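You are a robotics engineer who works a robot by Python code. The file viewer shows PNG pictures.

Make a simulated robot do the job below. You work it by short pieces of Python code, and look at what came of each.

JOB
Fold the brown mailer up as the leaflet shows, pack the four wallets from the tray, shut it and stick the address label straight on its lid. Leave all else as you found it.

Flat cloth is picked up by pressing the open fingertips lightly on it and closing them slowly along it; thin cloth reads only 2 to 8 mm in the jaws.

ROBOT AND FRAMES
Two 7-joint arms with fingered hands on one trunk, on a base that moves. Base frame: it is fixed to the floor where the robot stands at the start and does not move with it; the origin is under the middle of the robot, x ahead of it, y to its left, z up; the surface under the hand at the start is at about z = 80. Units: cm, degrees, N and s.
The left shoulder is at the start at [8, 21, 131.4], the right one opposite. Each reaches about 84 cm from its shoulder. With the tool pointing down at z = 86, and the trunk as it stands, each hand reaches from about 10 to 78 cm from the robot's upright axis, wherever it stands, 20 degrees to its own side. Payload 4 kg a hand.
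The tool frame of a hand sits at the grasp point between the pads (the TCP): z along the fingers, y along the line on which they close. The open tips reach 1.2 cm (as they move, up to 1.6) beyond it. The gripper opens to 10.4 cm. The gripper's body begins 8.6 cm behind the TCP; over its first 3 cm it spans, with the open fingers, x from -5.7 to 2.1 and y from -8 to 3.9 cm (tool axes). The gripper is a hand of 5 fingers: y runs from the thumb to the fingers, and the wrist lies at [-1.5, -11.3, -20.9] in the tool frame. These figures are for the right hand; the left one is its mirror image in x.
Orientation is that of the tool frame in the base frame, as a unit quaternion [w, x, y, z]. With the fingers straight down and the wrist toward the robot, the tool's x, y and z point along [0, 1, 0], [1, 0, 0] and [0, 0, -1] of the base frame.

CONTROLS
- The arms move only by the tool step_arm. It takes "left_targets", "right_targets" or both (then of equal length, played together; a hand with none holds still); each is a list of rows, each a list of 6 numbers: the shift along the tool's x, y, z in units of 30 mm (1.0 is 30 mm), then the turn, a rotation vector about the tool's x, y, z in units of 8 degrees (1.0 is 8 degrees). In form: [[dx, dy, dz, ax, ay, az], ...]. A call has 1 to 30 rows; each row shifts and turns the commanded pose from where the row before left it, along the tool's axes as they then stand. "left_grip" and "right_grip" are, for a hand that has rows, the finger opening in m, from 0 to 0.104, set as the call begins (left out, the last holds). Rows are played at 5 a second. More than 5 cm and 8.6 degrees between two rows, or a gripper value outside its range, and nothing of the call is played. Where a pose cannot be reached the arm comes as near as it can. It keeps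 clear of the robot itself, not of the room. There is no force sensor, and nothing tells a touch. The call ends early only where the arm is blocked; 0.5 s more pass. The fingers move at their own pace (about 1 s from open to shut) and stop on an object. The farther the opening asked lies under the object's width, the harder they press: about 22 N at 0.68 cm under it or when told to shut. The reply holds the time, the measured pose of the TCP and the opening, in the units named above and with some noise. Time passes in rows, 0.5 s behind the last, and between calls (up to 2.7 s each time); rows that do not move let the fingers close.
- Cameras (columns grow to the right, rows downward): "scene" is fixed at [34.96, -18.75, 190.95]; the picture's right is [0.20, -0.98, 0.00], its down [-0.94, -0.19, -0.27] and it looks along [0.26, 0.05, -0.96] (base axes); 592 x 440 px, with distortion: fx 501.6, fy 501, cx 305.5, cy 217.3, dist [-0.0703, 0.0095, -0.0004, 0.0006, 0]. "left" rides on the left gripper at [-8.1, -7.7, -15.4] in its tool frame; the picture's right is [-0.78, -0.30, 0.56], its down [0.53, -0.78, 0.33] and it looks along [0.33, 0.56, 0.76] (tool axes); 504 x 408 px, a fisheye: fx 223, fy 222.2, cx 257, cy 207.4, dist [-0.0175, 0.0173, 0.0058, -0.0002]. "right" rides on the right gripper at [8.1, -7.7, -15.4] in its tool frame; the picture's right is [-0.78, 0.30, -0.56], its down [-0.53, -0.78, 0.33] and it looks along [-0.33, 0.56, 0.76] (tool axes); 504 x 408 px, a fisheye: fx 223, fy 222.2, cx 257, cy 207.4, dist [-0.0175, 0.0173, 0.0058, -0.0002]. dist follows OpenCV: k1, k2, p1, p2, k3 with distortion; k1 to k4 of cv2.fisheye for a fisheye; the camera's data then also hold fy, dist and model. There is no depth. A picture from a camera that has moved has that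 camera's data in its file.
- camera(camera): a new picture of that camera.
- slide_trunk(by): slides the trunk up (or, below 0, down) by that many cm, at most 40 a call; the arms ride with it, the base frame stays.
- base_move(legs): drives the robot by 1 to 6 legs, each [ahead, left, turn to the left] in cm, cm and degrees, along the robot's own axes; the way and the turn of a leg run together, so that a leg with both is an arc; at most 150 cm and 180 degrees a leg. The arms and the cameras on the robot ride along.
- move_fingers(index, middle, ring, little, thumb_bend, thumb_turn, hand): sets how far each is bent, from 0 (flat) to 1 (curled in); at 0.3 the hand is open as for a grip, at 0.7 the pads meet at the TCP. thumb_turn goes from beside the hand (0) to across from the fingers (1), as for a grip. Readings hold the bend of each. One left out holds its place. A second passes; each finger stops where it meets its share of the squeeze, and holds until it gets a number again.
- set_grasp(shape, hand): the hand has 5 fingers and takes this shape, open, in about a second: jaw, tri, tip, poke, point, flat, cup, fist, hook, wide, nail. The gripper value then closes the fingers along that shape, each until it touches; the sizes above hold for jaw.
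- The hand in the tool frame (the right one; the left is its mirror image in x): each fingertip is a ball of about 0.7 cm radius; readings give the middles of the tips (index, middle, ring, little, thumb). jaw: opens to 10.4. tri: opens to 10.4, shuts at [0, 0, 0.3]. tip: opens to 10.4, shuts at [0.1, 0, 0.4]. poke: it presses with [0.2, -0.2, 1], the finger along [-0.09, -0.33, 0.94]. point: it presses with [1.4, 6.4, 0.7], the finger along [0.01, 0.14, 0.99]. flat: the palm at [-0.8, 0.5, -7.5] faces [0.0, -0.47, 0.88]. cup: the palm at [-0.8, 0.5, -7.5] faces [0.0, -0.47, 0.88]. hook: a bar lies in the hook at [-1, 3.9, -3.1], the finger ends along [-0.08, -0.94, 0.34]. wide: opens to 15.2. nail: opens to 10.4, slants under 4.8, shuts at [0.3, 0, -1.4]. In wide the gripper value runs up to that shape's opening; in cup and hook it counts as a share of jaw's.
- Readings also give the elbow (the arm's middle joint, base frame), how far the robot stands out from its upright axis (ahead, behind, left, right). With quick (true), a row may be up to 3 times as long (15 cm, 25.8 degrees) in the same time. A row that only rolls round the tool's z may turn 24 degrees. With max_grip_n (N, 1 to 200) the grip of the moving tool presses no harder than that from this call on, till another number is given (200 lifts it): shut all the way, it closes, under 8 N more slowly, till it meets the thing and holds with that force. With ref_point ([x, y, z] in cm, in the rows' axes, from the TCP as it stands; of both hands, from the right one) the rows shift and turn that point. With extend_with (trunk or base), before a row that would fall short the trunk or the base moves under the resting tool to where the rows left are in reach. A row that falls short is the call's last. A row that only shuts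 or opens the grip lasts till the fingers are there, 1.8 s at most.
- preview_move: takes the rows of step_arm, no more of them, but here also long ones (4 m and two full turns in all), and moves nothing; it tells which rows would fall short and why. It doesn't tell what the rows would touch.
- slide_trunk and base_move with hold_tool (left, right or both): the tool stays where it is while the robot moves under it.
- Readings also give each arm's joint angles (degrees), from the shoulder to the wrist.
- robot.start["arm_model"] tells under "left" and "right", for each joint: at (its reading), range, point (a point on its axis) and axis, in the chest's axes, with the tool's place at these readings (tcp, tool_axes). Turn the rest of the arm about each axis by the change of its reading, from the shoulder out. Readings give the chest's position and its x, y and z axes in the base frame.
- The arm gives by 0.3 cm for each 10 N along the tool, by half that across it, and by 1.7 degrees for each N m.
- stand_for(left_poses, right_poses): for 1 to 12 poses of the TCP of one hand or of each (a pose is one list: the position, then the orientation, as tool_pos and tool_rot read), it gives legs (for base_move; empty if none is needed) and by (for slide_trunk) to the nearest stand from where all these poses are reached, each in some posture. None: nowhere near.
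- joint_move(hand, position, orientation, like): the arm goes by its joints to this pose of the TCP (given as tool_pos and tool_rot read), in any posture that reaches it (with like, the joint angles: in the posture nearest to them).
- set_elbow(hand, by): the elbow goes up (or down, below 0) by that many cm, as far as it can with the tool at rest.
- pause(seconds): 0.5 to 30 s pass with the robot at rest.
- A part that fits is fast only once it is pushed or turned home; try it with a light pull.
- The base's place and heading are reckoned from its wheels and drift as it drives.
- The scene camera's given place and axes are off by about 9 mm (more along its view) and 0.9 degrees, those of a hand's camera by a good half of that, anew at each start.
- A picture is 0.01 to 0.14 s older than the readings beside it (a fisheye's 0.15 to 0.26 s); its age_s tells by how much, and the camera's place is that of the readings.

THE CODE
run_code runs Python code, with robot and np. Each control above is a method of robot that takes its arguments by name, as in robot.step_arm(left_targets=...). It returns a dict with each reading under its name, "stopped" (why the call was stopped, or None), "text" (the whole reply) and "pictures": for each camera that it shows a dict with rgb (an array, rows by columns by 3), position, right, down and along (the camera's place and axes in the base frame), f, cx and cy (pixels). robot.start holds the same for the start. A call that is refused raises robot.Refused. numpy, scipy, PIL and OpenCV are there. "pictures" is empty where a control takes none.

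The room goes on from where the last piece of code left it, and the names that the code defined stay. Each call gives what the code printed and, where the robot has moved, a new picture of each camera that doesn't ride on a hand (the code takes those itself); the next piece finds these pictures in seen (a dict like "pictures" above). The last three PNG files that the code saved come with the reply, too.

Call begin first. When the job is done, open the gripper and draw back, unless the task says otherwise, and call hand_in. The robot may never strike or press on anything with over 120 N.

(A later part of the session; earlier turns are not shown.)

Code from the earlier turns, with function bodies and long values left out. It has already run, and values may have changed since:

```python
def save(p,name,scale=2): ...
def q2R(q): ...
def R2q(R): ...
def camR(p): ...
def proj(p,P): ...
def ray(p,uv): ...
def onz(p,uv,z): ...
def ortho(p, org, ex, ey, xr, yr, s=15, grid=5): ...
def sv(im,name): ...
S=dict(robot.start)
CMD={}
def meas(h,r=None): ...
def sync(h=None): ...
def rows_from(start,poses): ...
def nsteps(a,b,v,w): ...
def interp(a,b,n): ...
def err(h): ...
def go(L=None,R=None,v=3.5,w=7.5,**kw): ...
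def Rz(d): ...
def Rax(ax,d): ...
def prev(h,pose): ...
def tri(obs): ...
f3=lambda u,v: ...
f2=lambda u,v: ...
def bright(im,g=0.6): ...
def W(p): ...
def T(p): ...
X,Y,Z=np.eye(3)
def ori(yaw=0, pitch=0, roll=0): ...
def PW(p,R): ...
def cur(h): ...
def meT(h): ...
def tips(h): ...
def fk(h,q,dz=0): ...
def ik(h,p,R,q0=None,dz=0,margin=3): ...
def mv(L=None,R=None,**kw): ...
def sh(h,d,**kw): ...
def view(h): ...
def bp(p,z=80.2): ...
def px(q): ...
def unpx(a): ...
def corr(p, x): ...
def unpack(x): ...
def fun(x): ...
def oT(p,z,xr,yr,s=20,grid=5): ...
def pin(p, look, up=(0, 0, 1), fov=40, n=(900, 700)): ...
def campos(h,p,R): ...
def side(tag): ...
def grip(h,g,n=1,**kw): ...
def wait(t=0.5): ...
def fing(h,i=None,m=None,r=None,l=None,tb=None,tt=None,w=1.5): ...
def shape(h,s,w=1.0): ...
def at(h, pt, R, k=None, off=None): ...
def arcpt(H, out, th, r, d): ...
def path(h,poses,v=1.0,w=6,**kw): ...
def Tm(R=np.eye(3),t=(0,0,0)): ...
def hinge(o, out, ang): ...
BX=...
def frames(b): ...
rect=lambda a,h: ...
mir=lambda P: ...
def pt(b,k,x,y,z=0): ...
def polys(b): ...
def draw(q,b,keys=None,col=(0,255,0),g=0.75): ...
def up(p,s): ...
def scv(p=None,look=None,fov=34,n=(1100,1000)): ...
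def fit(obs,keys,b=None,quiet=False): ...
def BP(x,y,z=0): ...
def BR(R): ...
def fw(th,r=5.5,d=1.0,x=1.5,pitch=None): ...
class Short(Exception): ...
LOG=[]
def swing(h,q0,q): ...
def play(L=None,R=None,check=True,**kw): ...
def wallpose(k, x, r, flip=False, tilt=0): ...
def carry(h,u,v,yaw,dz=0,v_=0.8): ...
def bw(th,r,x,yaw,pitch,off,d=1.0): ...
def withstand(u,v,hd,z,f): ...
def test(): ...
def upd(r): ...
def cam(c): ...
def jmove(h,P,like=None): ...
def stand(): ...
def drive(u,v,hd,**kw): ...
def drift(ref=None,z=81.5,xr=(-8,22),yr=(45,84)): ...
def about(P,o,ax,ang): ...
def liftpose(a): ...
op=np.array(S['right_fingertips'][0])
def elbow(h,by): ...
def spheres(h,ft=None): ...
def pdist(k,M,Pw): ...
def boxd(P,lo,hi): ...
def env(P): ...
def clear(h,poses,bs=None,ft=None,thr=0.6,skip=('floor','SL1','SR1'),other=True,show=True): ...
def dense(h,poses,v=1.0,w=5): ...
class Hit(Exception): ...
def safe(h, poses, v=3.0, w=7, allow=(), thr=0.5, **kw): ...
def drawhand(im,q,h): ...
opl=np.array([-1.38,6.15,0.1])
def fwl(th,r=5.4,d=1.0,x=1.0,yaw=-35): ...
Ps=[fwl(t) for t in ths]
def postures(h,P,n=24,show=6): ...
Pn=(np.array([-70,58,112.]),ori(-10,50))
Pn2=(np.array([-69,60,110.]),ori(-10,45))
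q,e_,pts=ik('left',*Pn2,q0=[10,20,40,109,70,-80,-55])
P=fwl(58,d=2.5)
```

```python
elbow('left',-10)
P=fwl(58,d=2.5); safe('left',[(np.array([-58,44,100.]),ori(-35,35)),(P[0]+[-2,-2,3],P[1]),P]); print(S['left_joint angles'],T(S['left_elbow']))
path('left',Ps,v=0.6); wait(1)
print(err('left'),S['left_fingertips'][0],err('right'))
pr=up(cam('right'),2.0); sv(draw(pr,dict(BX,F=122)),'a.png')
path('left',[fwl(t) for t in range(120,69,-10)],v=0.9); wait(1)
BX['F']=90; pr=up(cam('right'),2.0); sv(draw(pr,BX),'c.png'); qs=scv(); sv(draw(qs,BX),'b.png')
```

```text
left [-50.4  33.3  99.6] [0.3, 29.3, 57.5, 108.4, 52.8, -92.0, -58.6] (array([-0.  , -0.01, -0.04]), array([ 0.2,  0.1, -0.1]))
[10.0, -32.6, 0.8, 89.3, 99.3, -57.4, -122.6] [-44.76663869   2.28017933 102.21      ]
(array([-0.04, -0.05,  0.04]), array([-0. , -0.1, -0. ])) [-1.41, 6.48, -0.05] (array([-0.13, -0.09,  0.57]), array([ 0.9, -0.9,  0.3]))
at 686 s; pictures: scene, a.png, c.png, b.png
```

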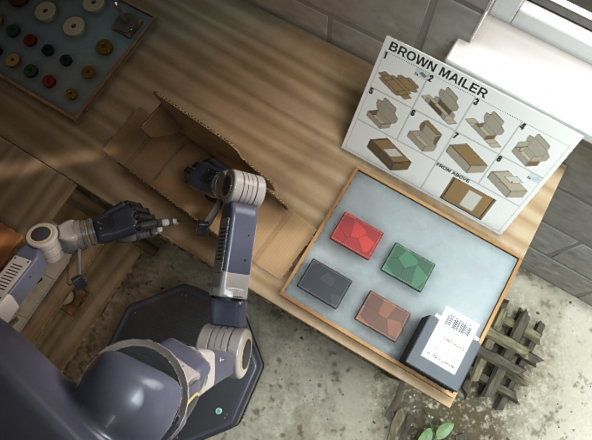

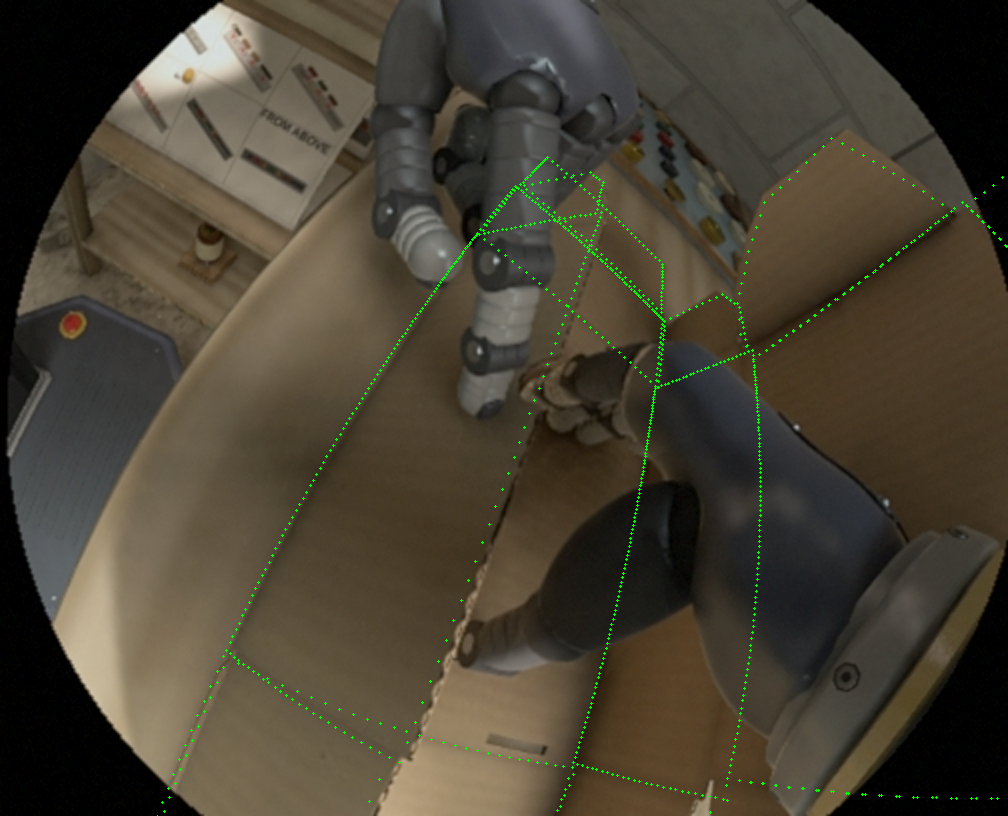

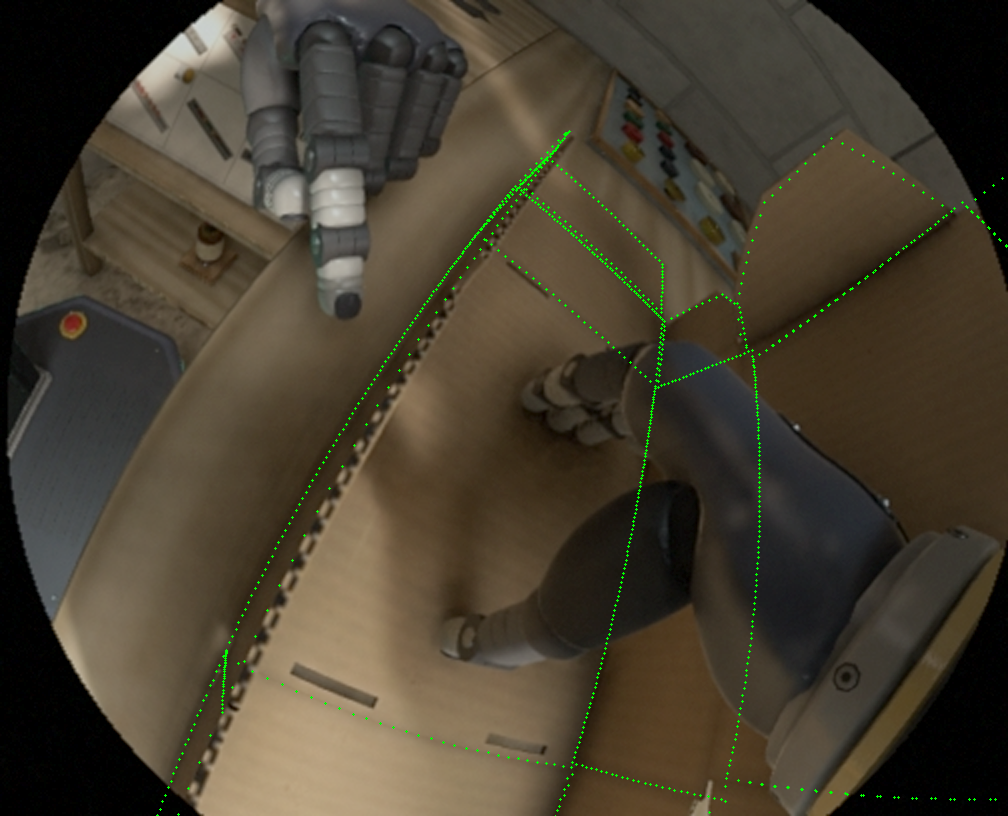

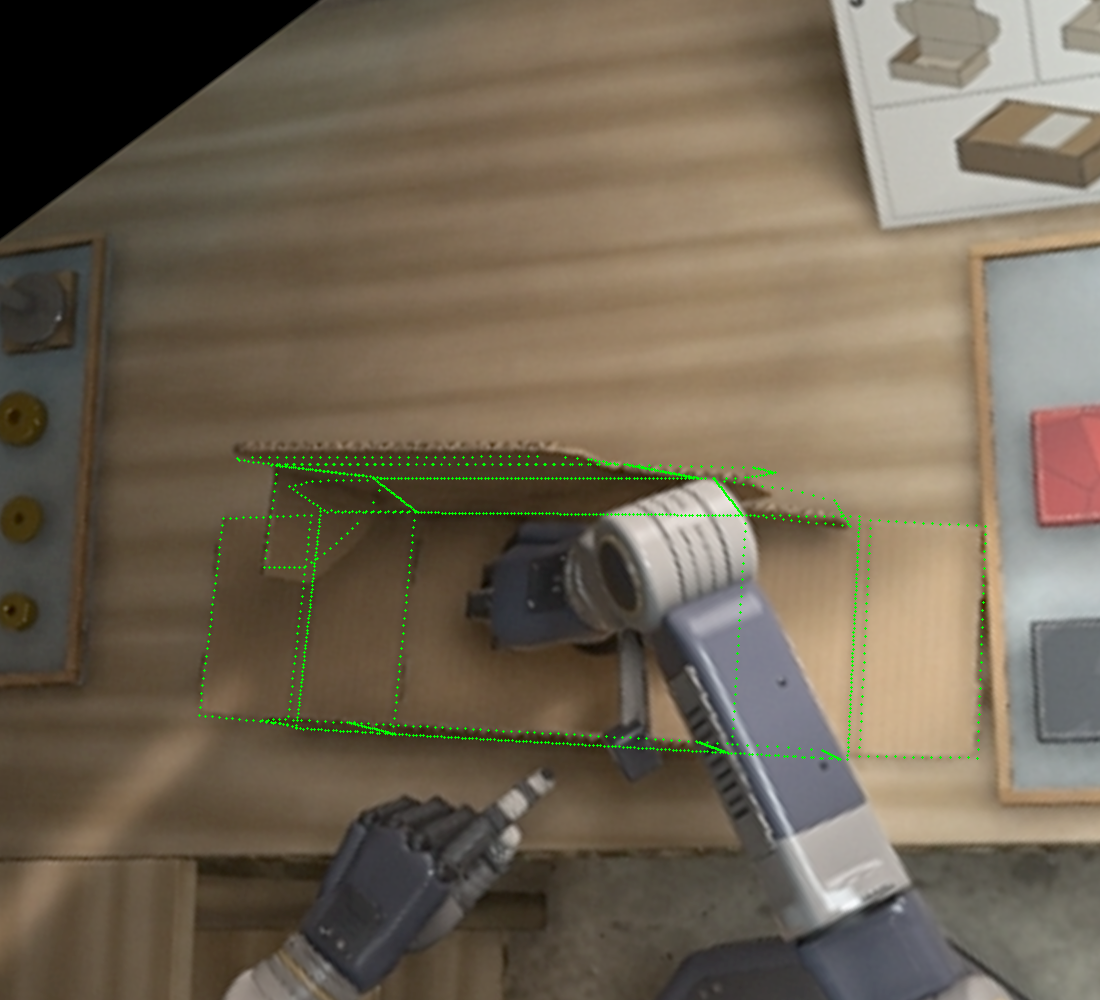

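```python
BX['F']=92
def earpose(h,k,ang,yaw,pitch,hh=4.3,r=5.3,d=1.0,off=None):
    sg=-1 if k in('FL','BR') else 1
    b=dict(BX); b[k]=ang
    if k[0]=='F': b['F']=min(b['F'],90)
    return at(h,pt(b,k,sg*hh,r,-d),BR(ori(yaw,pitch)),off=(opl if h=='left' else op) if off is None else off)
angs=list(range(0,116,5))+[117]
Ps=[earpose('left','FL',a,np.interp(a,[0,115],[-20,-75]),30) for a in angs]
clear('left',Ps,[dict(BX,FL=a) for a in angs],thr=0.8)
P=earpose('left','FL',0,-20,30,d=2.8)
safe('left',[P]); path('left',Ps,v=0.7); wait(1)
print(err('left'),S['left_joint angles'])
pr=up(cam('right'),2.0); sv(draw(pr,dict(BX,FL=115)),'a.png')
path('left',Ps[::-1][:13:2],v=1); wait(1)
BX['FL']=85; pl=up(cam('left'),2.0); sv(draw(pl,BX),'c.png'); qs=scv(); sv(draw(qs,BX),'b.png')
```

```text
clear left FL/idx2 -0.1@21
(array([ 0.01, -0.08,  0.03]), array([-0.2,  0.1,  0. ])) [4.7, 27.3, 29.7, 52.1, 47.1, -107.2, -113.1]
at 703 s; pictures: scene, a.png, c.png, b.png
```

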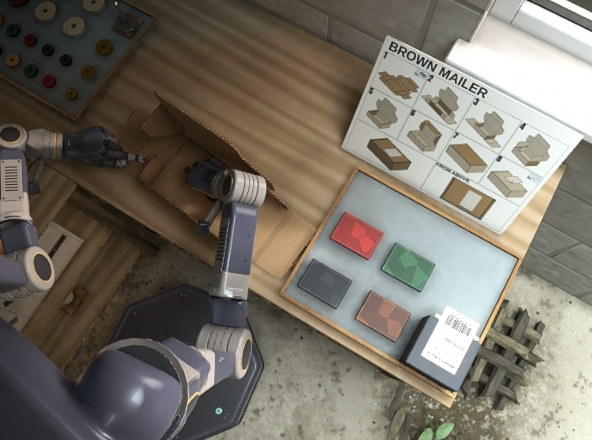

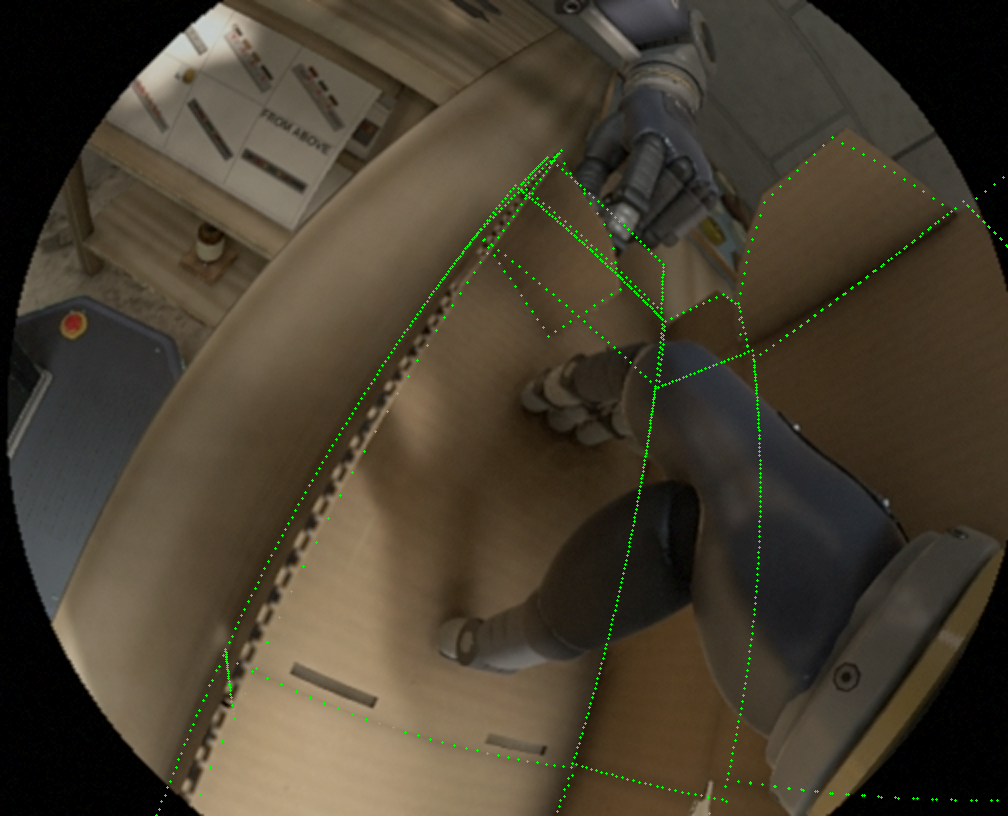

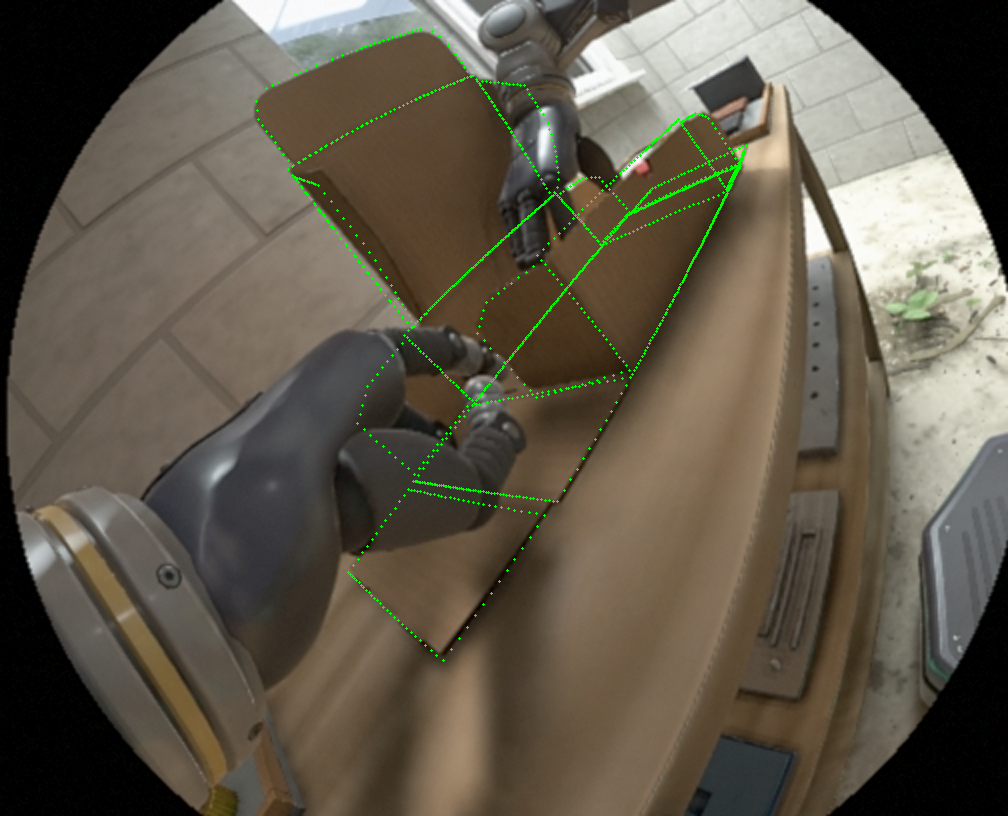

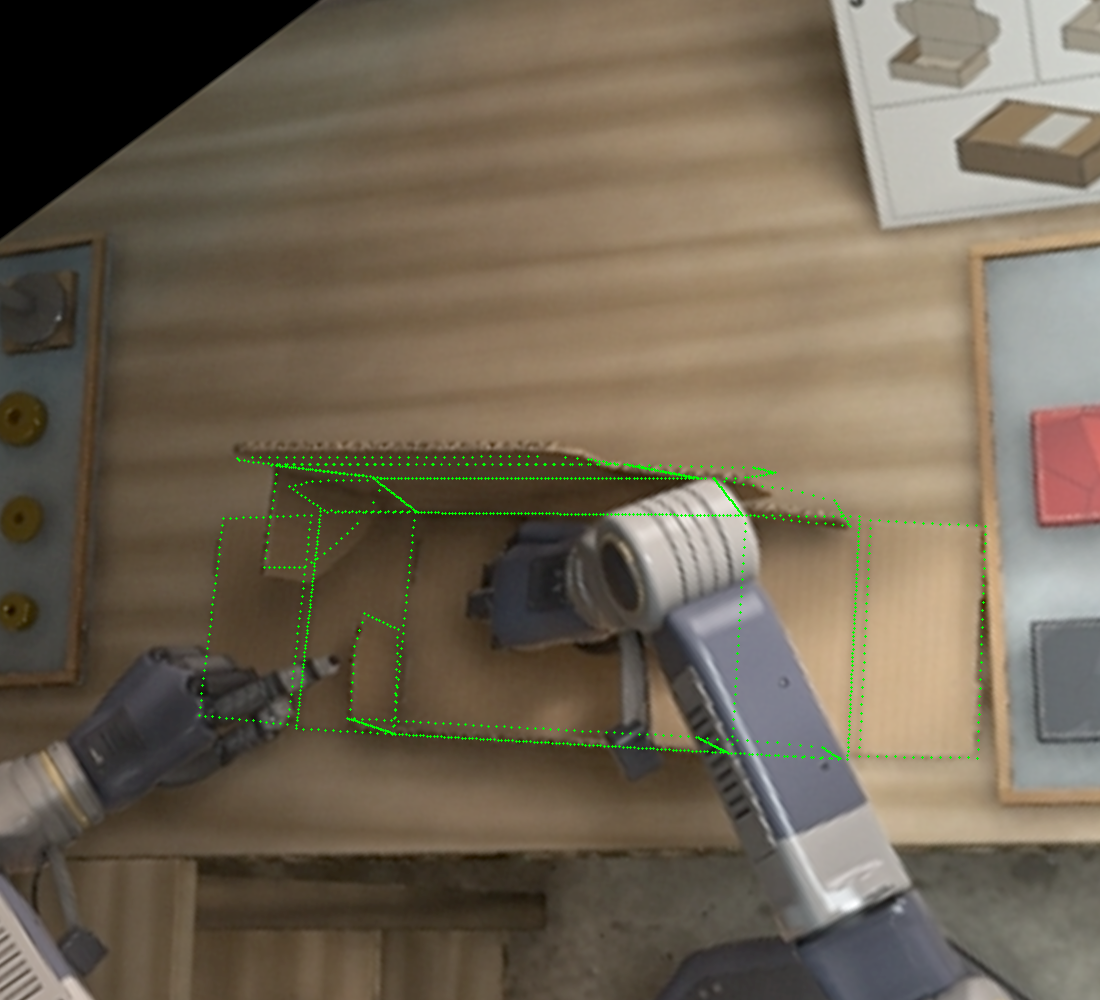

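```python
BX['FL']=88
angs=list(range(0,116,5))+[116]
Ps=[earpose('left','BL',a,np.interp(a,[0,40,115],[-62,-75,-85]),np.interp(a,[0,40,90,115],[8,15,32,35]),hh=np.interp(a,[0,60],[5.0,4.3]),r=5.4) for a in angs]
clear('left',Ps,[dict(BX,BL=a) for a in angs],thr=0.8)
P=earpose('left','BL',0,-62,8,hh=5.0,r=5.4,d=2.0)
app=[(cur('left')[0]+[-3,0,6],None),(P[0]+[-2,0,5],P[1]),P]
clear('left',dense('left',app),thr=1)
print([round(ik('left',*p)[1],1) for p in [P]+Ps[::4]])
print(prev('left',[PW(*p) for p in dense('left',app+Ps[::4],30,40)]))
```

```text
clear left BL/idx2 -0.1@2
clear left BL/idx2 0.8@27
[0.0, 0.0, 0.0, 0.0, 0.0, 0.0, 0.0, 0.6]
left hand would fall short: row 10 (row 10: joint 4 at its end (1 is at the shoulder); short by 0.8 cm and 2.0 degrees; the last pose is in reach with the trunk moved by -10.0 cm; with extend_with the robot looks for a place from which the rows are in reach)
left fingertips at the last pose, as now bent (base frame): [[72.9, 20.5, 85.0], [78.1, 28.3, 85.6], [79.7, 28.3, 85.9], [80.9, 28.2, 86.3], [73.9, 24.6, 85.4]]
at 705 s; pictures: scene
```

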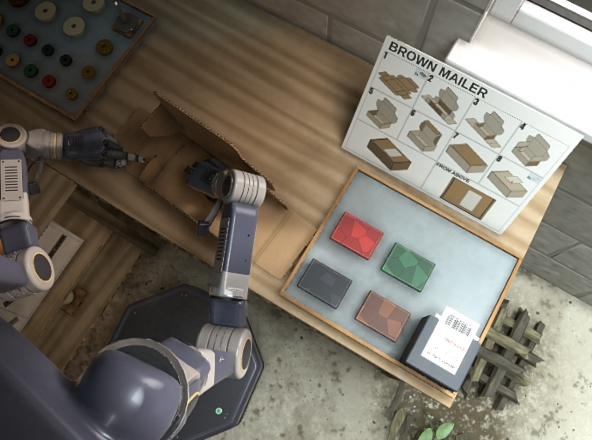

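```python
Ps=[earpose('left','BL',a,np.interp(a,[0,40,115],[-62,-72,-74]),np.interp(a,[0,40,90,115],[8,15,28,30]),hh=np.interp(a,[0,60],[5.0,4.3]),r=5.4) for a in angs]
clear('left',Ps,[dict(BX,BL=a) for a in angs],thr=0.8)
safe('left',app,v=2); path('left',Ps,v=0.7); wait(1)
print(err('left'),S['left_joint angles'])
pr=up(cam('right'),2.0); sv(draw(pr,dict(BX,BL=115)),'a.png')
path('left',Ps[::-1][:13:2],v=1); wait(1)
BX['BL']=85; pl=up(cam('left'),2.0); sv(draw(pl,BX),'c.png'); qs=scv(); sv(draw(qs,BX),'b.png')
```

```text
clear left BL/idx2 -0.1@2
[('left', (array([1.26, 1.19, 1.04]), array([-0.9,  0.3,  2.8])), [7.3, 37.7, 29.5, 39.4, 44.4, -101.4, -112.3])]
Traceback (most recent call last):
  File "code85", line 4, in <module>
    safe('left',app,v=2); path('left',Ps,v=0.7); wait(1)
                          ~~~~^^^^^^^^^^^^^^^^^
  File "code24", line 12, in path
    return play(**{h[0].upper():L},**kw)
  File "code37", line 13, in play
    _play(l,r,**kw)
    ~~~~~^^^^^^^^^^
  File "code33", line 25, in play
    raise Short()
Short
at 717 s; pictures: scene
```

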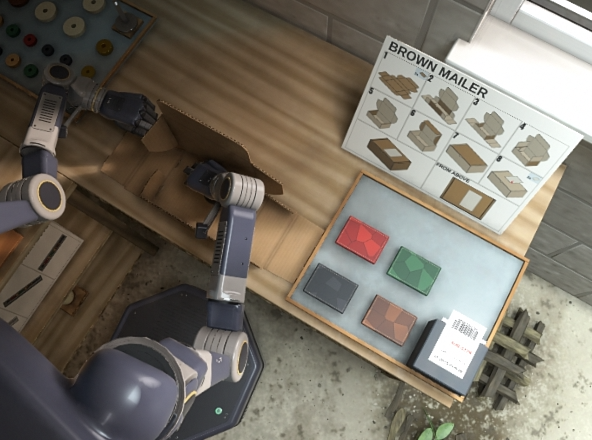

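```python
print(err('right'),cur('left')[0],tips('left').round(1),LOG[-1][:200])
pl=up(cam('left'),2.0); sv(draw(pl,BX),'c.png'); qs=scv(); sv(draw(qs,BX),'b.png'); pr=up(cam('right'),2.0); sv(bright(pr['rgb']),'a.png')
```

```text
(array([-0.27,  0.03,  0.49]), array([ 0.7, -2. , -0. ])) [-50.03537967  63.60755594  82.88      ] [[-44.3  63.7  86.1]
 [-53.7  63.8  87.4]
 [-54.5  65.1  87.7]
 [-55.1  66.2  88.1]
 [-48.3  62.2  87. ]] t: 717.0
left_tool_pos: [76.3, 26.92, 82.88]
left_tool_rot: [0.266, 0.963, -0.039, -0.013]
left_grip_width: 9.58
left_shape: point
left_bend: [0.28, 1.0, 1.0, 1.0, 0.99, 0.86]
left_fingertips: [[-1.31
at 721 s; pictures: c.png, b.png, a.png
```

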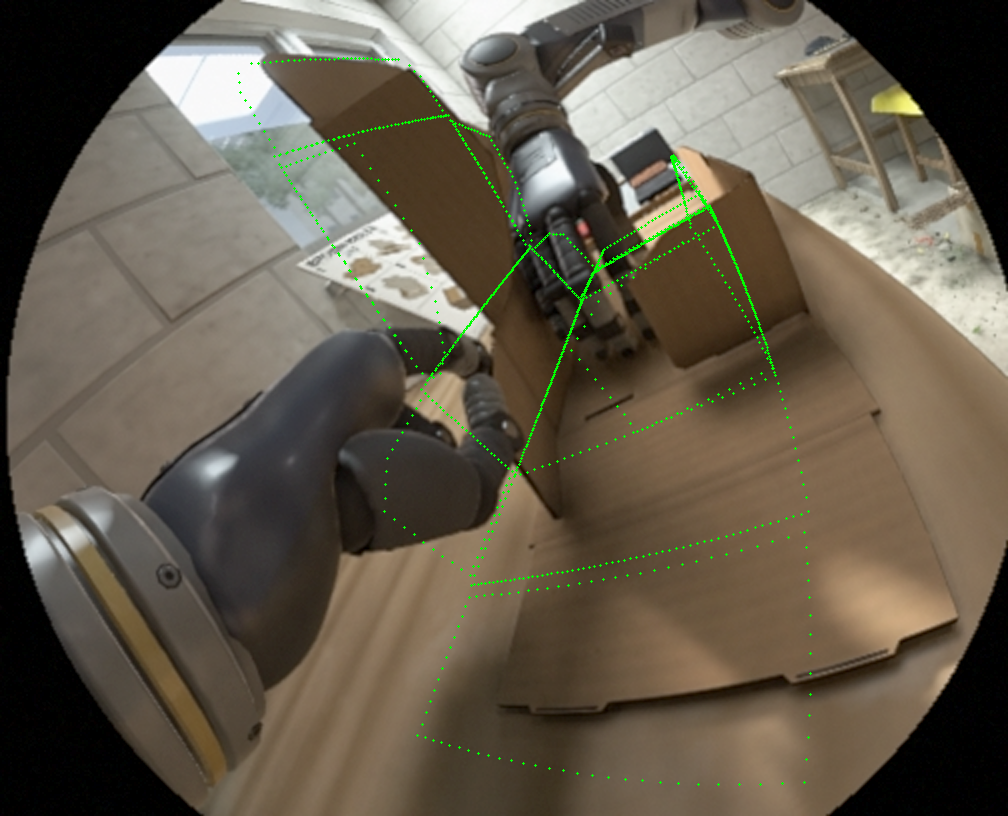

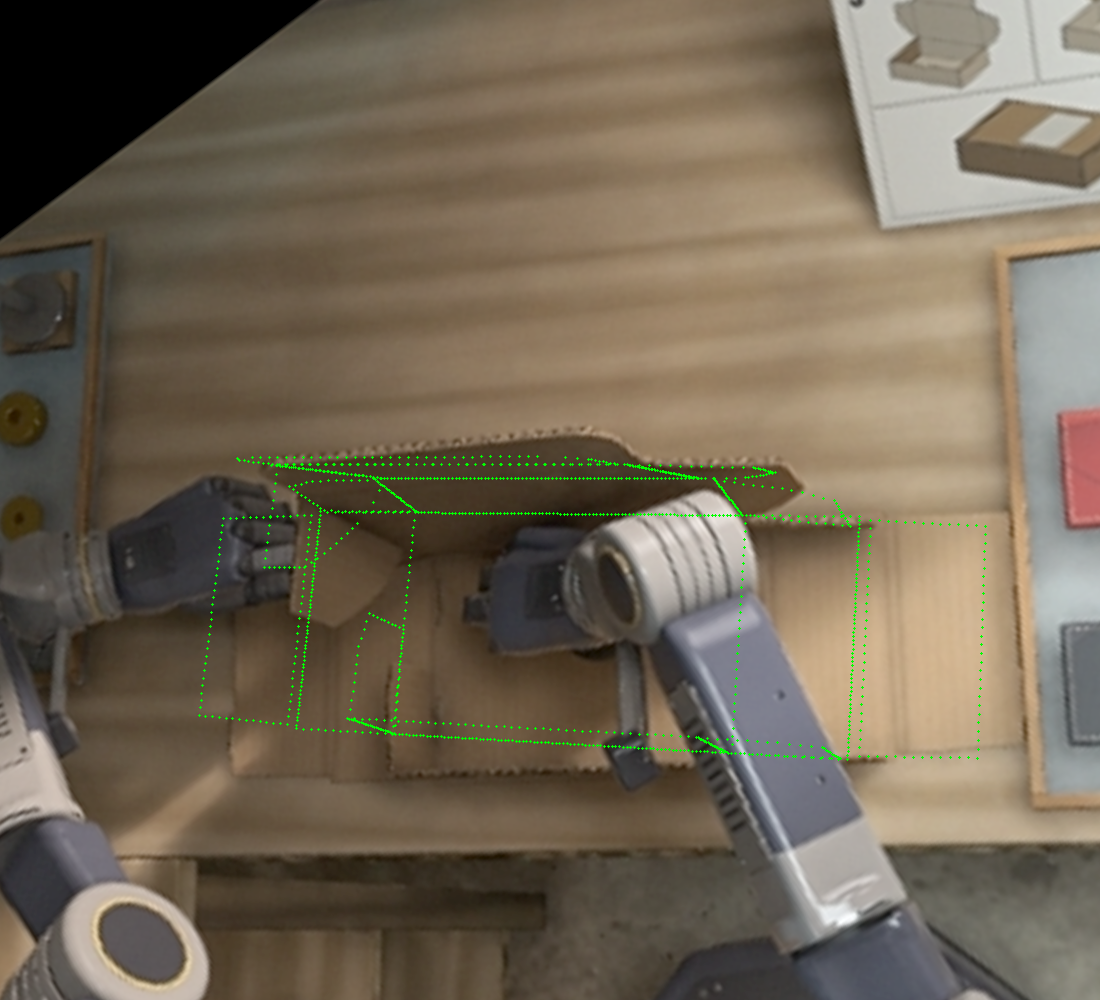

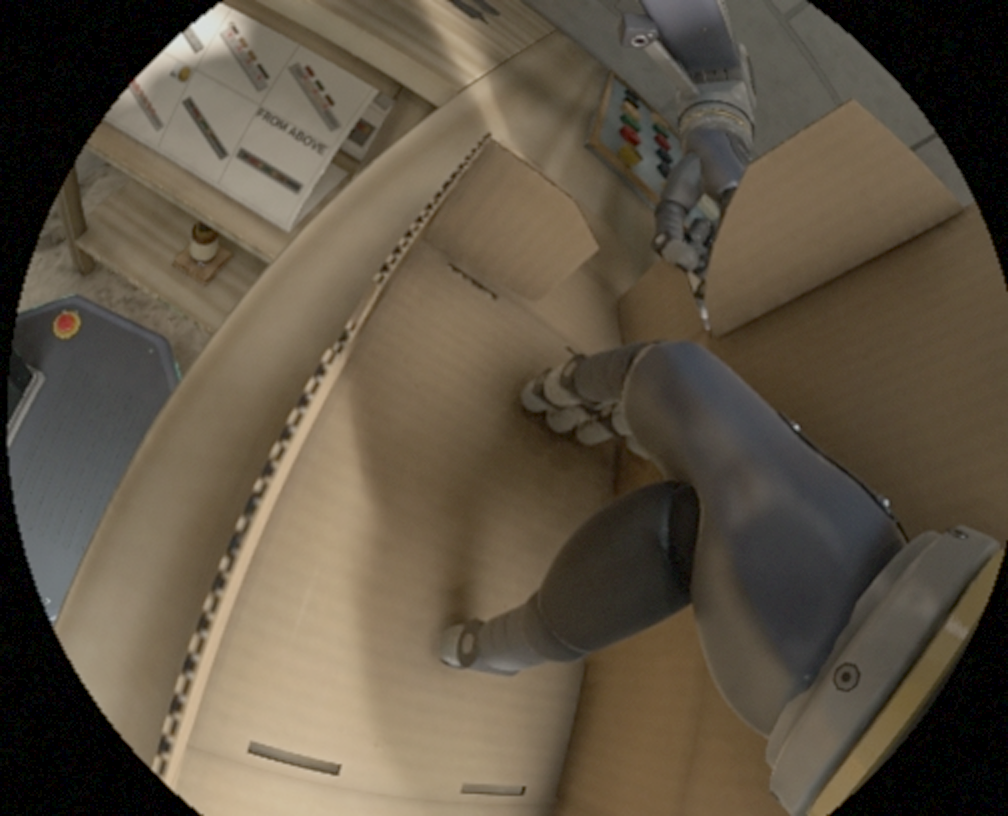

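```python
sh('left',[-1.5,2.5,0.5],v=0.8); sh('left',[-4,1.5,2],v=1); sh('left',[-3,-1,4],v=1.5); wait(1)
print(err('right'),err('left'))
pl=up(cam('left'),2.0); sv(bright(pl['rgb'],.8),'c.png'); qs=scv(); sv(bright(qs['rgb'],.8),'b.png'); pr=up(cam('right'),2.0); sv(bright(pr['rgb']),'a.png')
```

```text
[('left', (array([-0.95, -1.21, -0.85]), array([ 0.7, -0.1, -2. ])), [9.9, 43.8, 27.4, 28.5, 42.1, -98.6, -115.6])]
Traceback (most recent call last):
  File "code10", line 35, in mv
    return go(f(L,'left'),f(R,'right'),**kw)
  File "code3", line 48, in go
    return play(interp(CMD['left'],L,n) if L is not None else None,interp(CMD['right'],R,n) if R is not None else None,**kw)
  File "code37", line 13, in play
    _play(l,r,**kw)
    ~~~~~^^^^^^^^^^
  File "code33", line 25, in play
    raise Short()
Short
at 725 s; pictures: scene
```

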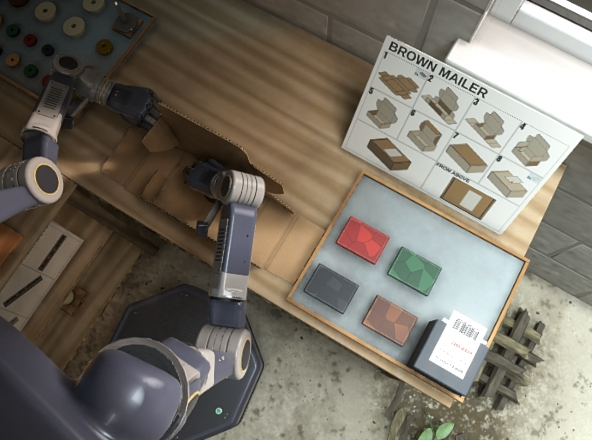

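```python
def _play(L=None,R=None,lg=None,rg=None,tol=1.5,**kw):
    a=dict(kw)
    if L is not None:
        a['left_targets']=rows_from(CMD['left'],L)
        if lg is not None: a['left_grip']=lg
    if R is not None:
        a['right_targets']=rows_from(CMD['right'],R)
        if rg is not None: a['right_grip']=rg
    r=upd(robot.step_arm(**a)); LOG.append(r['text'])
    if L is not None: CMD['left']=L[-1]
    if R is not None: CMD['right']=R[-1]
    hs=[h for h,x in (('left',L),('right',R)) if x is not None]
    bad=[h for h in hs if np.linalg.norm(err(h)[0])>tol or np.linalg.norm(err(h)[1])>6]
    if r.get('stopped') or bad:
        print('off by',[(h,err(h),S[h+'_joint angles']) for h in hs])
        if r.get('stopped'):
            for h in hs: sync(h)
        raise Short()
def guard(h,poses,v=0.7,n=4,tol=0.7,**kw):
    # short calls; stop when the hand lags its aim (contact force)
    L=[PW(*P) for P in dense(h,poses,v,4)]
    for i in range(0,len(L),n):
        play(**{h[0].upper():L[i:i+n]},**kw); e=err(h)
        if np.linalg.norm(e[0])>tol or np.linalg.norm(e[1])>2.2: print('guard stop at',i+n,'of',len(L),e); return False
    return True
sh('left',[-4,1.5,2],v=1); sh('left',[-3,-1,4],v=1.5); wait(1); print(err('left')); sync('left')
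print(err('right'))
pl=up(cam('left'),2.0); sv(bright(pl['rgb'],.8),'c.png'); qs=scv(); sv(bright(qs['rgb'],.8),'b.png'); pr=up(cam('right'),2.0); sv(bright(pr['rgb']),'a.png')
```

```text
(array([-0.27, -0.09, -0.08]), array([ 0.4, -0.3, -0.9]))
(array([-0.18,  0.14,  0.69]), array([ 1.1, -0.8,  0.4]))
at 734 s; pictures: scene, c.png, b.png, a.png
```

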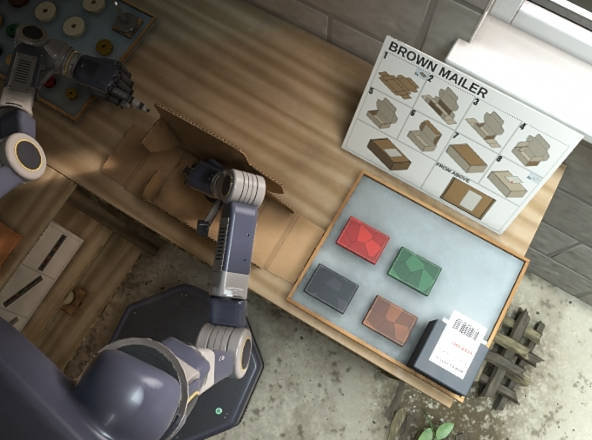

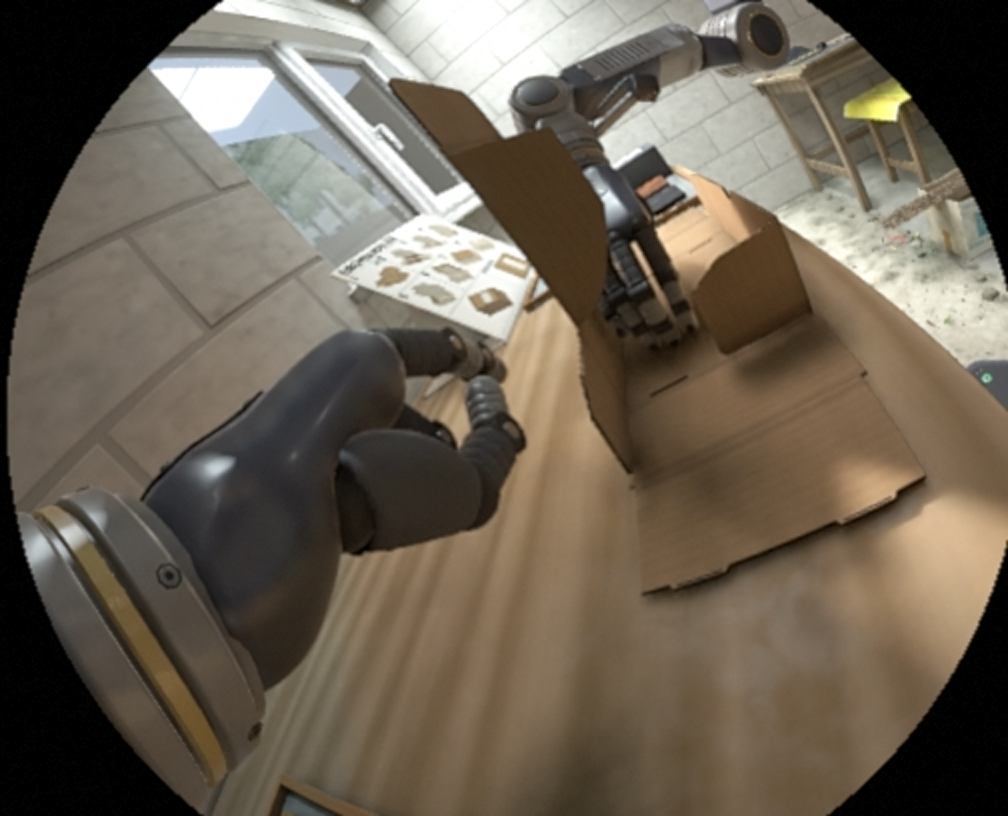

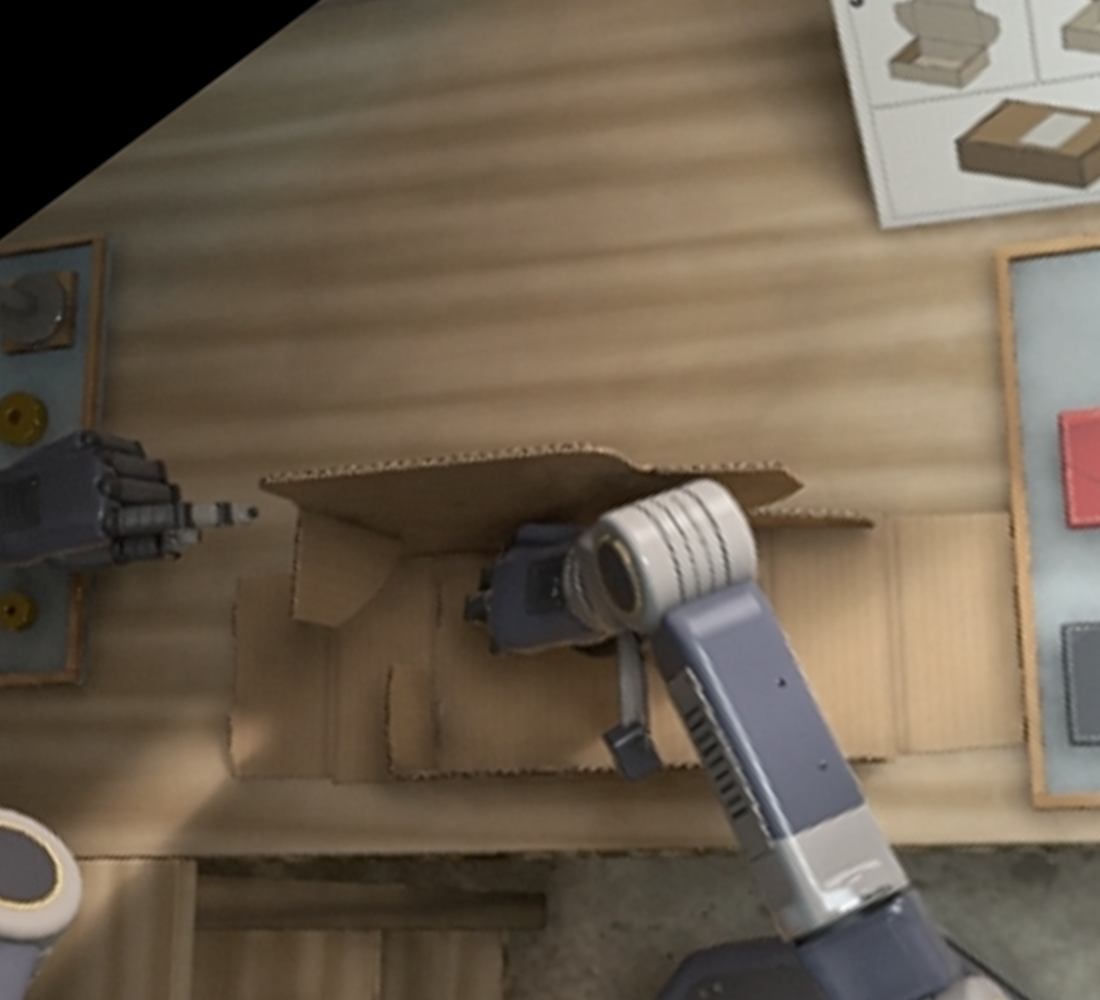

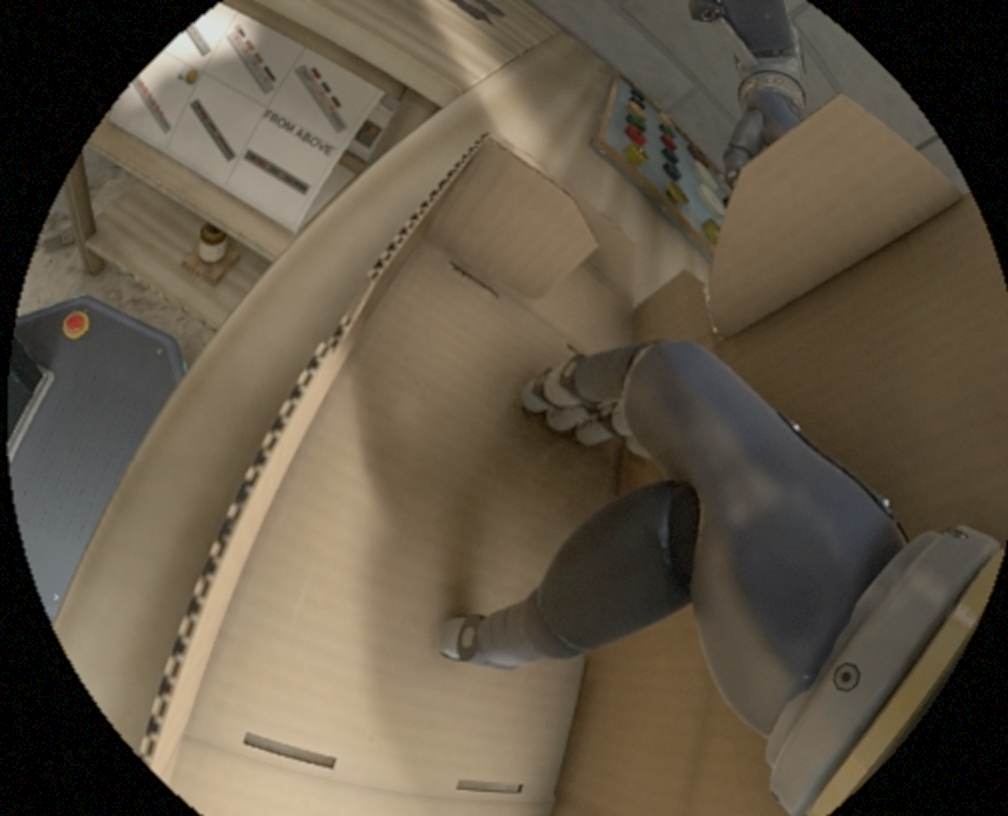

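```python
BX.update(u=-31,v=56.3,yaw=-0.5,F=88,B=90,lid=8,BL=5,DL=72)
fit([(qs,('SR2',7.15,7.15),(1023,744)),(qs,('SR2',-7.15,7.15),(1008,513)),(qs,('SL2',7.15,7.15),(239,579)),(qs,('SL2',-7.15,7.15),(231,775)),(qs,('F',11.62,7.4),(392,776)),(qs,('lid',10.8,14.95),(652,469)),(qs,('lid',-10.8,14.95),(296,506)),(pl,('SL2',7.15,7.15),(643,594)),(pl,('SL2',-7.15,7.15),(925,478)),(pl,('lid',-10.8,14.95),(448,157)),(pl,('BL',0.25,7.2),(632,472)),(pl,('F',11.62,7.4),(778,217)),(pl,('FL',-0.25,7.2),(726,354)),(pr,('F',11.62,7.4),(488,137)),(pr,('lid',-10.8,0),(717,337)),(pr,('DL',11.8,6.3),(842,96)),(qs,('BR',-0.25,7.2),(872,523))],['u','v','yaw','F','B','lid','DL','BR','BL','FL'])
sh('right',[0,-1,2],v=1)
safe('right',[(BP(3,-3.5,10),BR(ori(80,0))),(BP(4,-8,13),BR(ori(40,5)))],allow=('lid','tuck','DR','B'))
grip('right',0.04)
Pg=wallpose('F',-2.2,5.6); Pg=(Pg[0],Rz(5)@Pg[1]@Rax(X,8))
safe('right',[(Pg[0]+[0,0,5],Pg[1])]); wait()
qs=scv(); sv(draw(qs,BX),'b.png'); pr=up(cam('right'),2.0); sv(draw(pr,BX),'a.png')
```

```text
{'u': -30.82, 'v': 56.84, 'yaw': 0.44, 'F': 87.15, 'B': 95.96, 'lid': -2.56, 'DL': 89.43, 'BR': 4.25, 'BL': 3.4, 'FL': 87.97} [0.35 0.28 0.12 0.23 0.28 0.15 0.16 0.26 0.19 0.9  0.41 0.27 0.33 0.48
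 0.06 0.11 0.34]
at 743 s; pictures: scene, b.png, a.png
```

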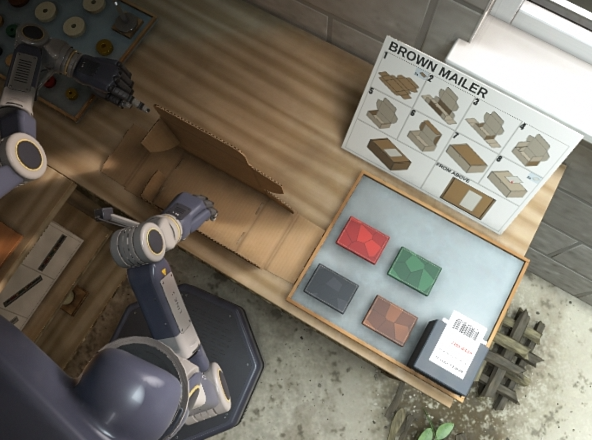

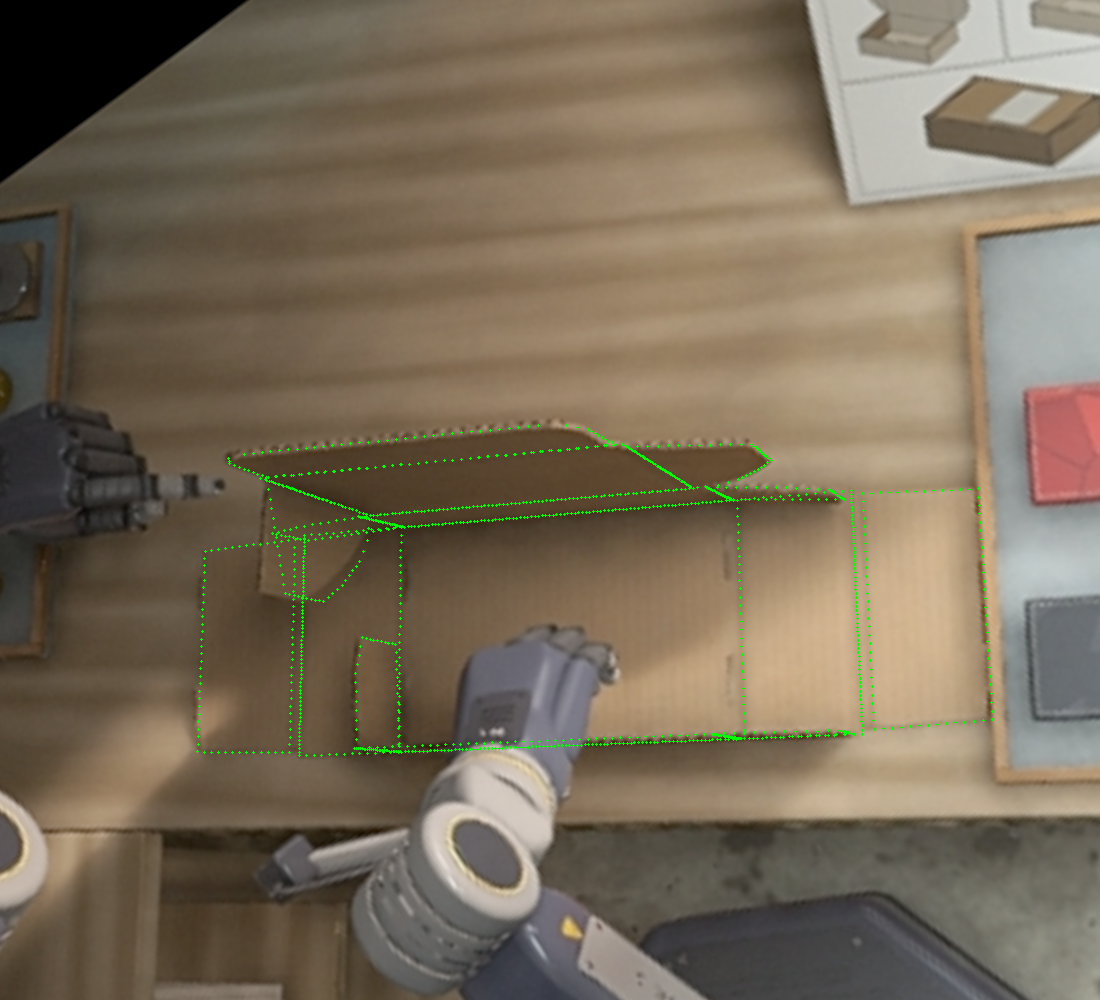

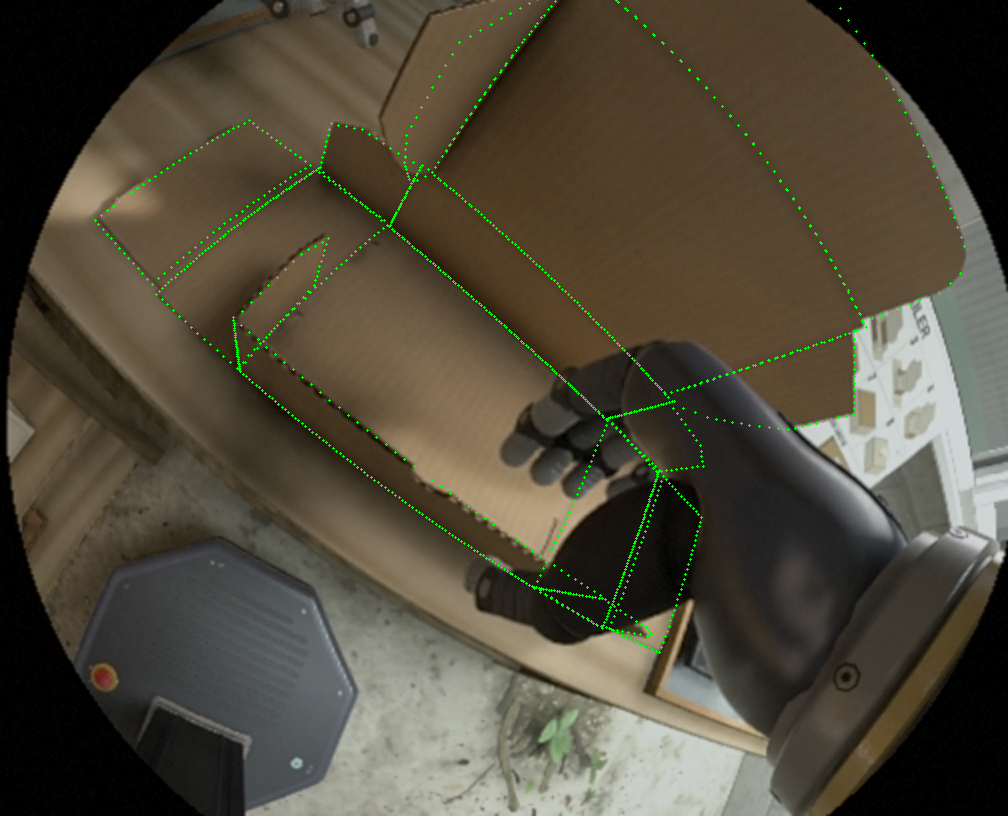

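```python
BX['DL']=75
safe('left',[(cur('left')[0]+[-5,-6,4],ori(-55,25))])
mv(R=Pg,v=1.5); grip('right',0.0); wait(1); print(S['right_grip_width'],S['right_fingertips'])
sh('right',[-5,-0.5,0],v=0.5); wait(); BX['u']-=5; BX['v']-=0.5
grip('right',0.04); wait(0.5); sh('right',[0,-0.5,5],v=1.5); wait()
qs=scv(); sv(draw(qs,BX),'b.png'); pr=up(cam('right'),2.0); sv(draw(pr,BX),'a.png'); pl=up(cam('left'),2.0); sv(draw(pl,BX),'c.png')
```

```text
0.0 [[0.16, 0.57, 0.29], [-1.21, 0.49, 0.37], [-2.75, 0.22, -0.02], [-4.23, 0.16, -1.19], [0.04, -0.7, 0.32]]
at 755 s; pictures: scene, b.png, a.png, c.png
```

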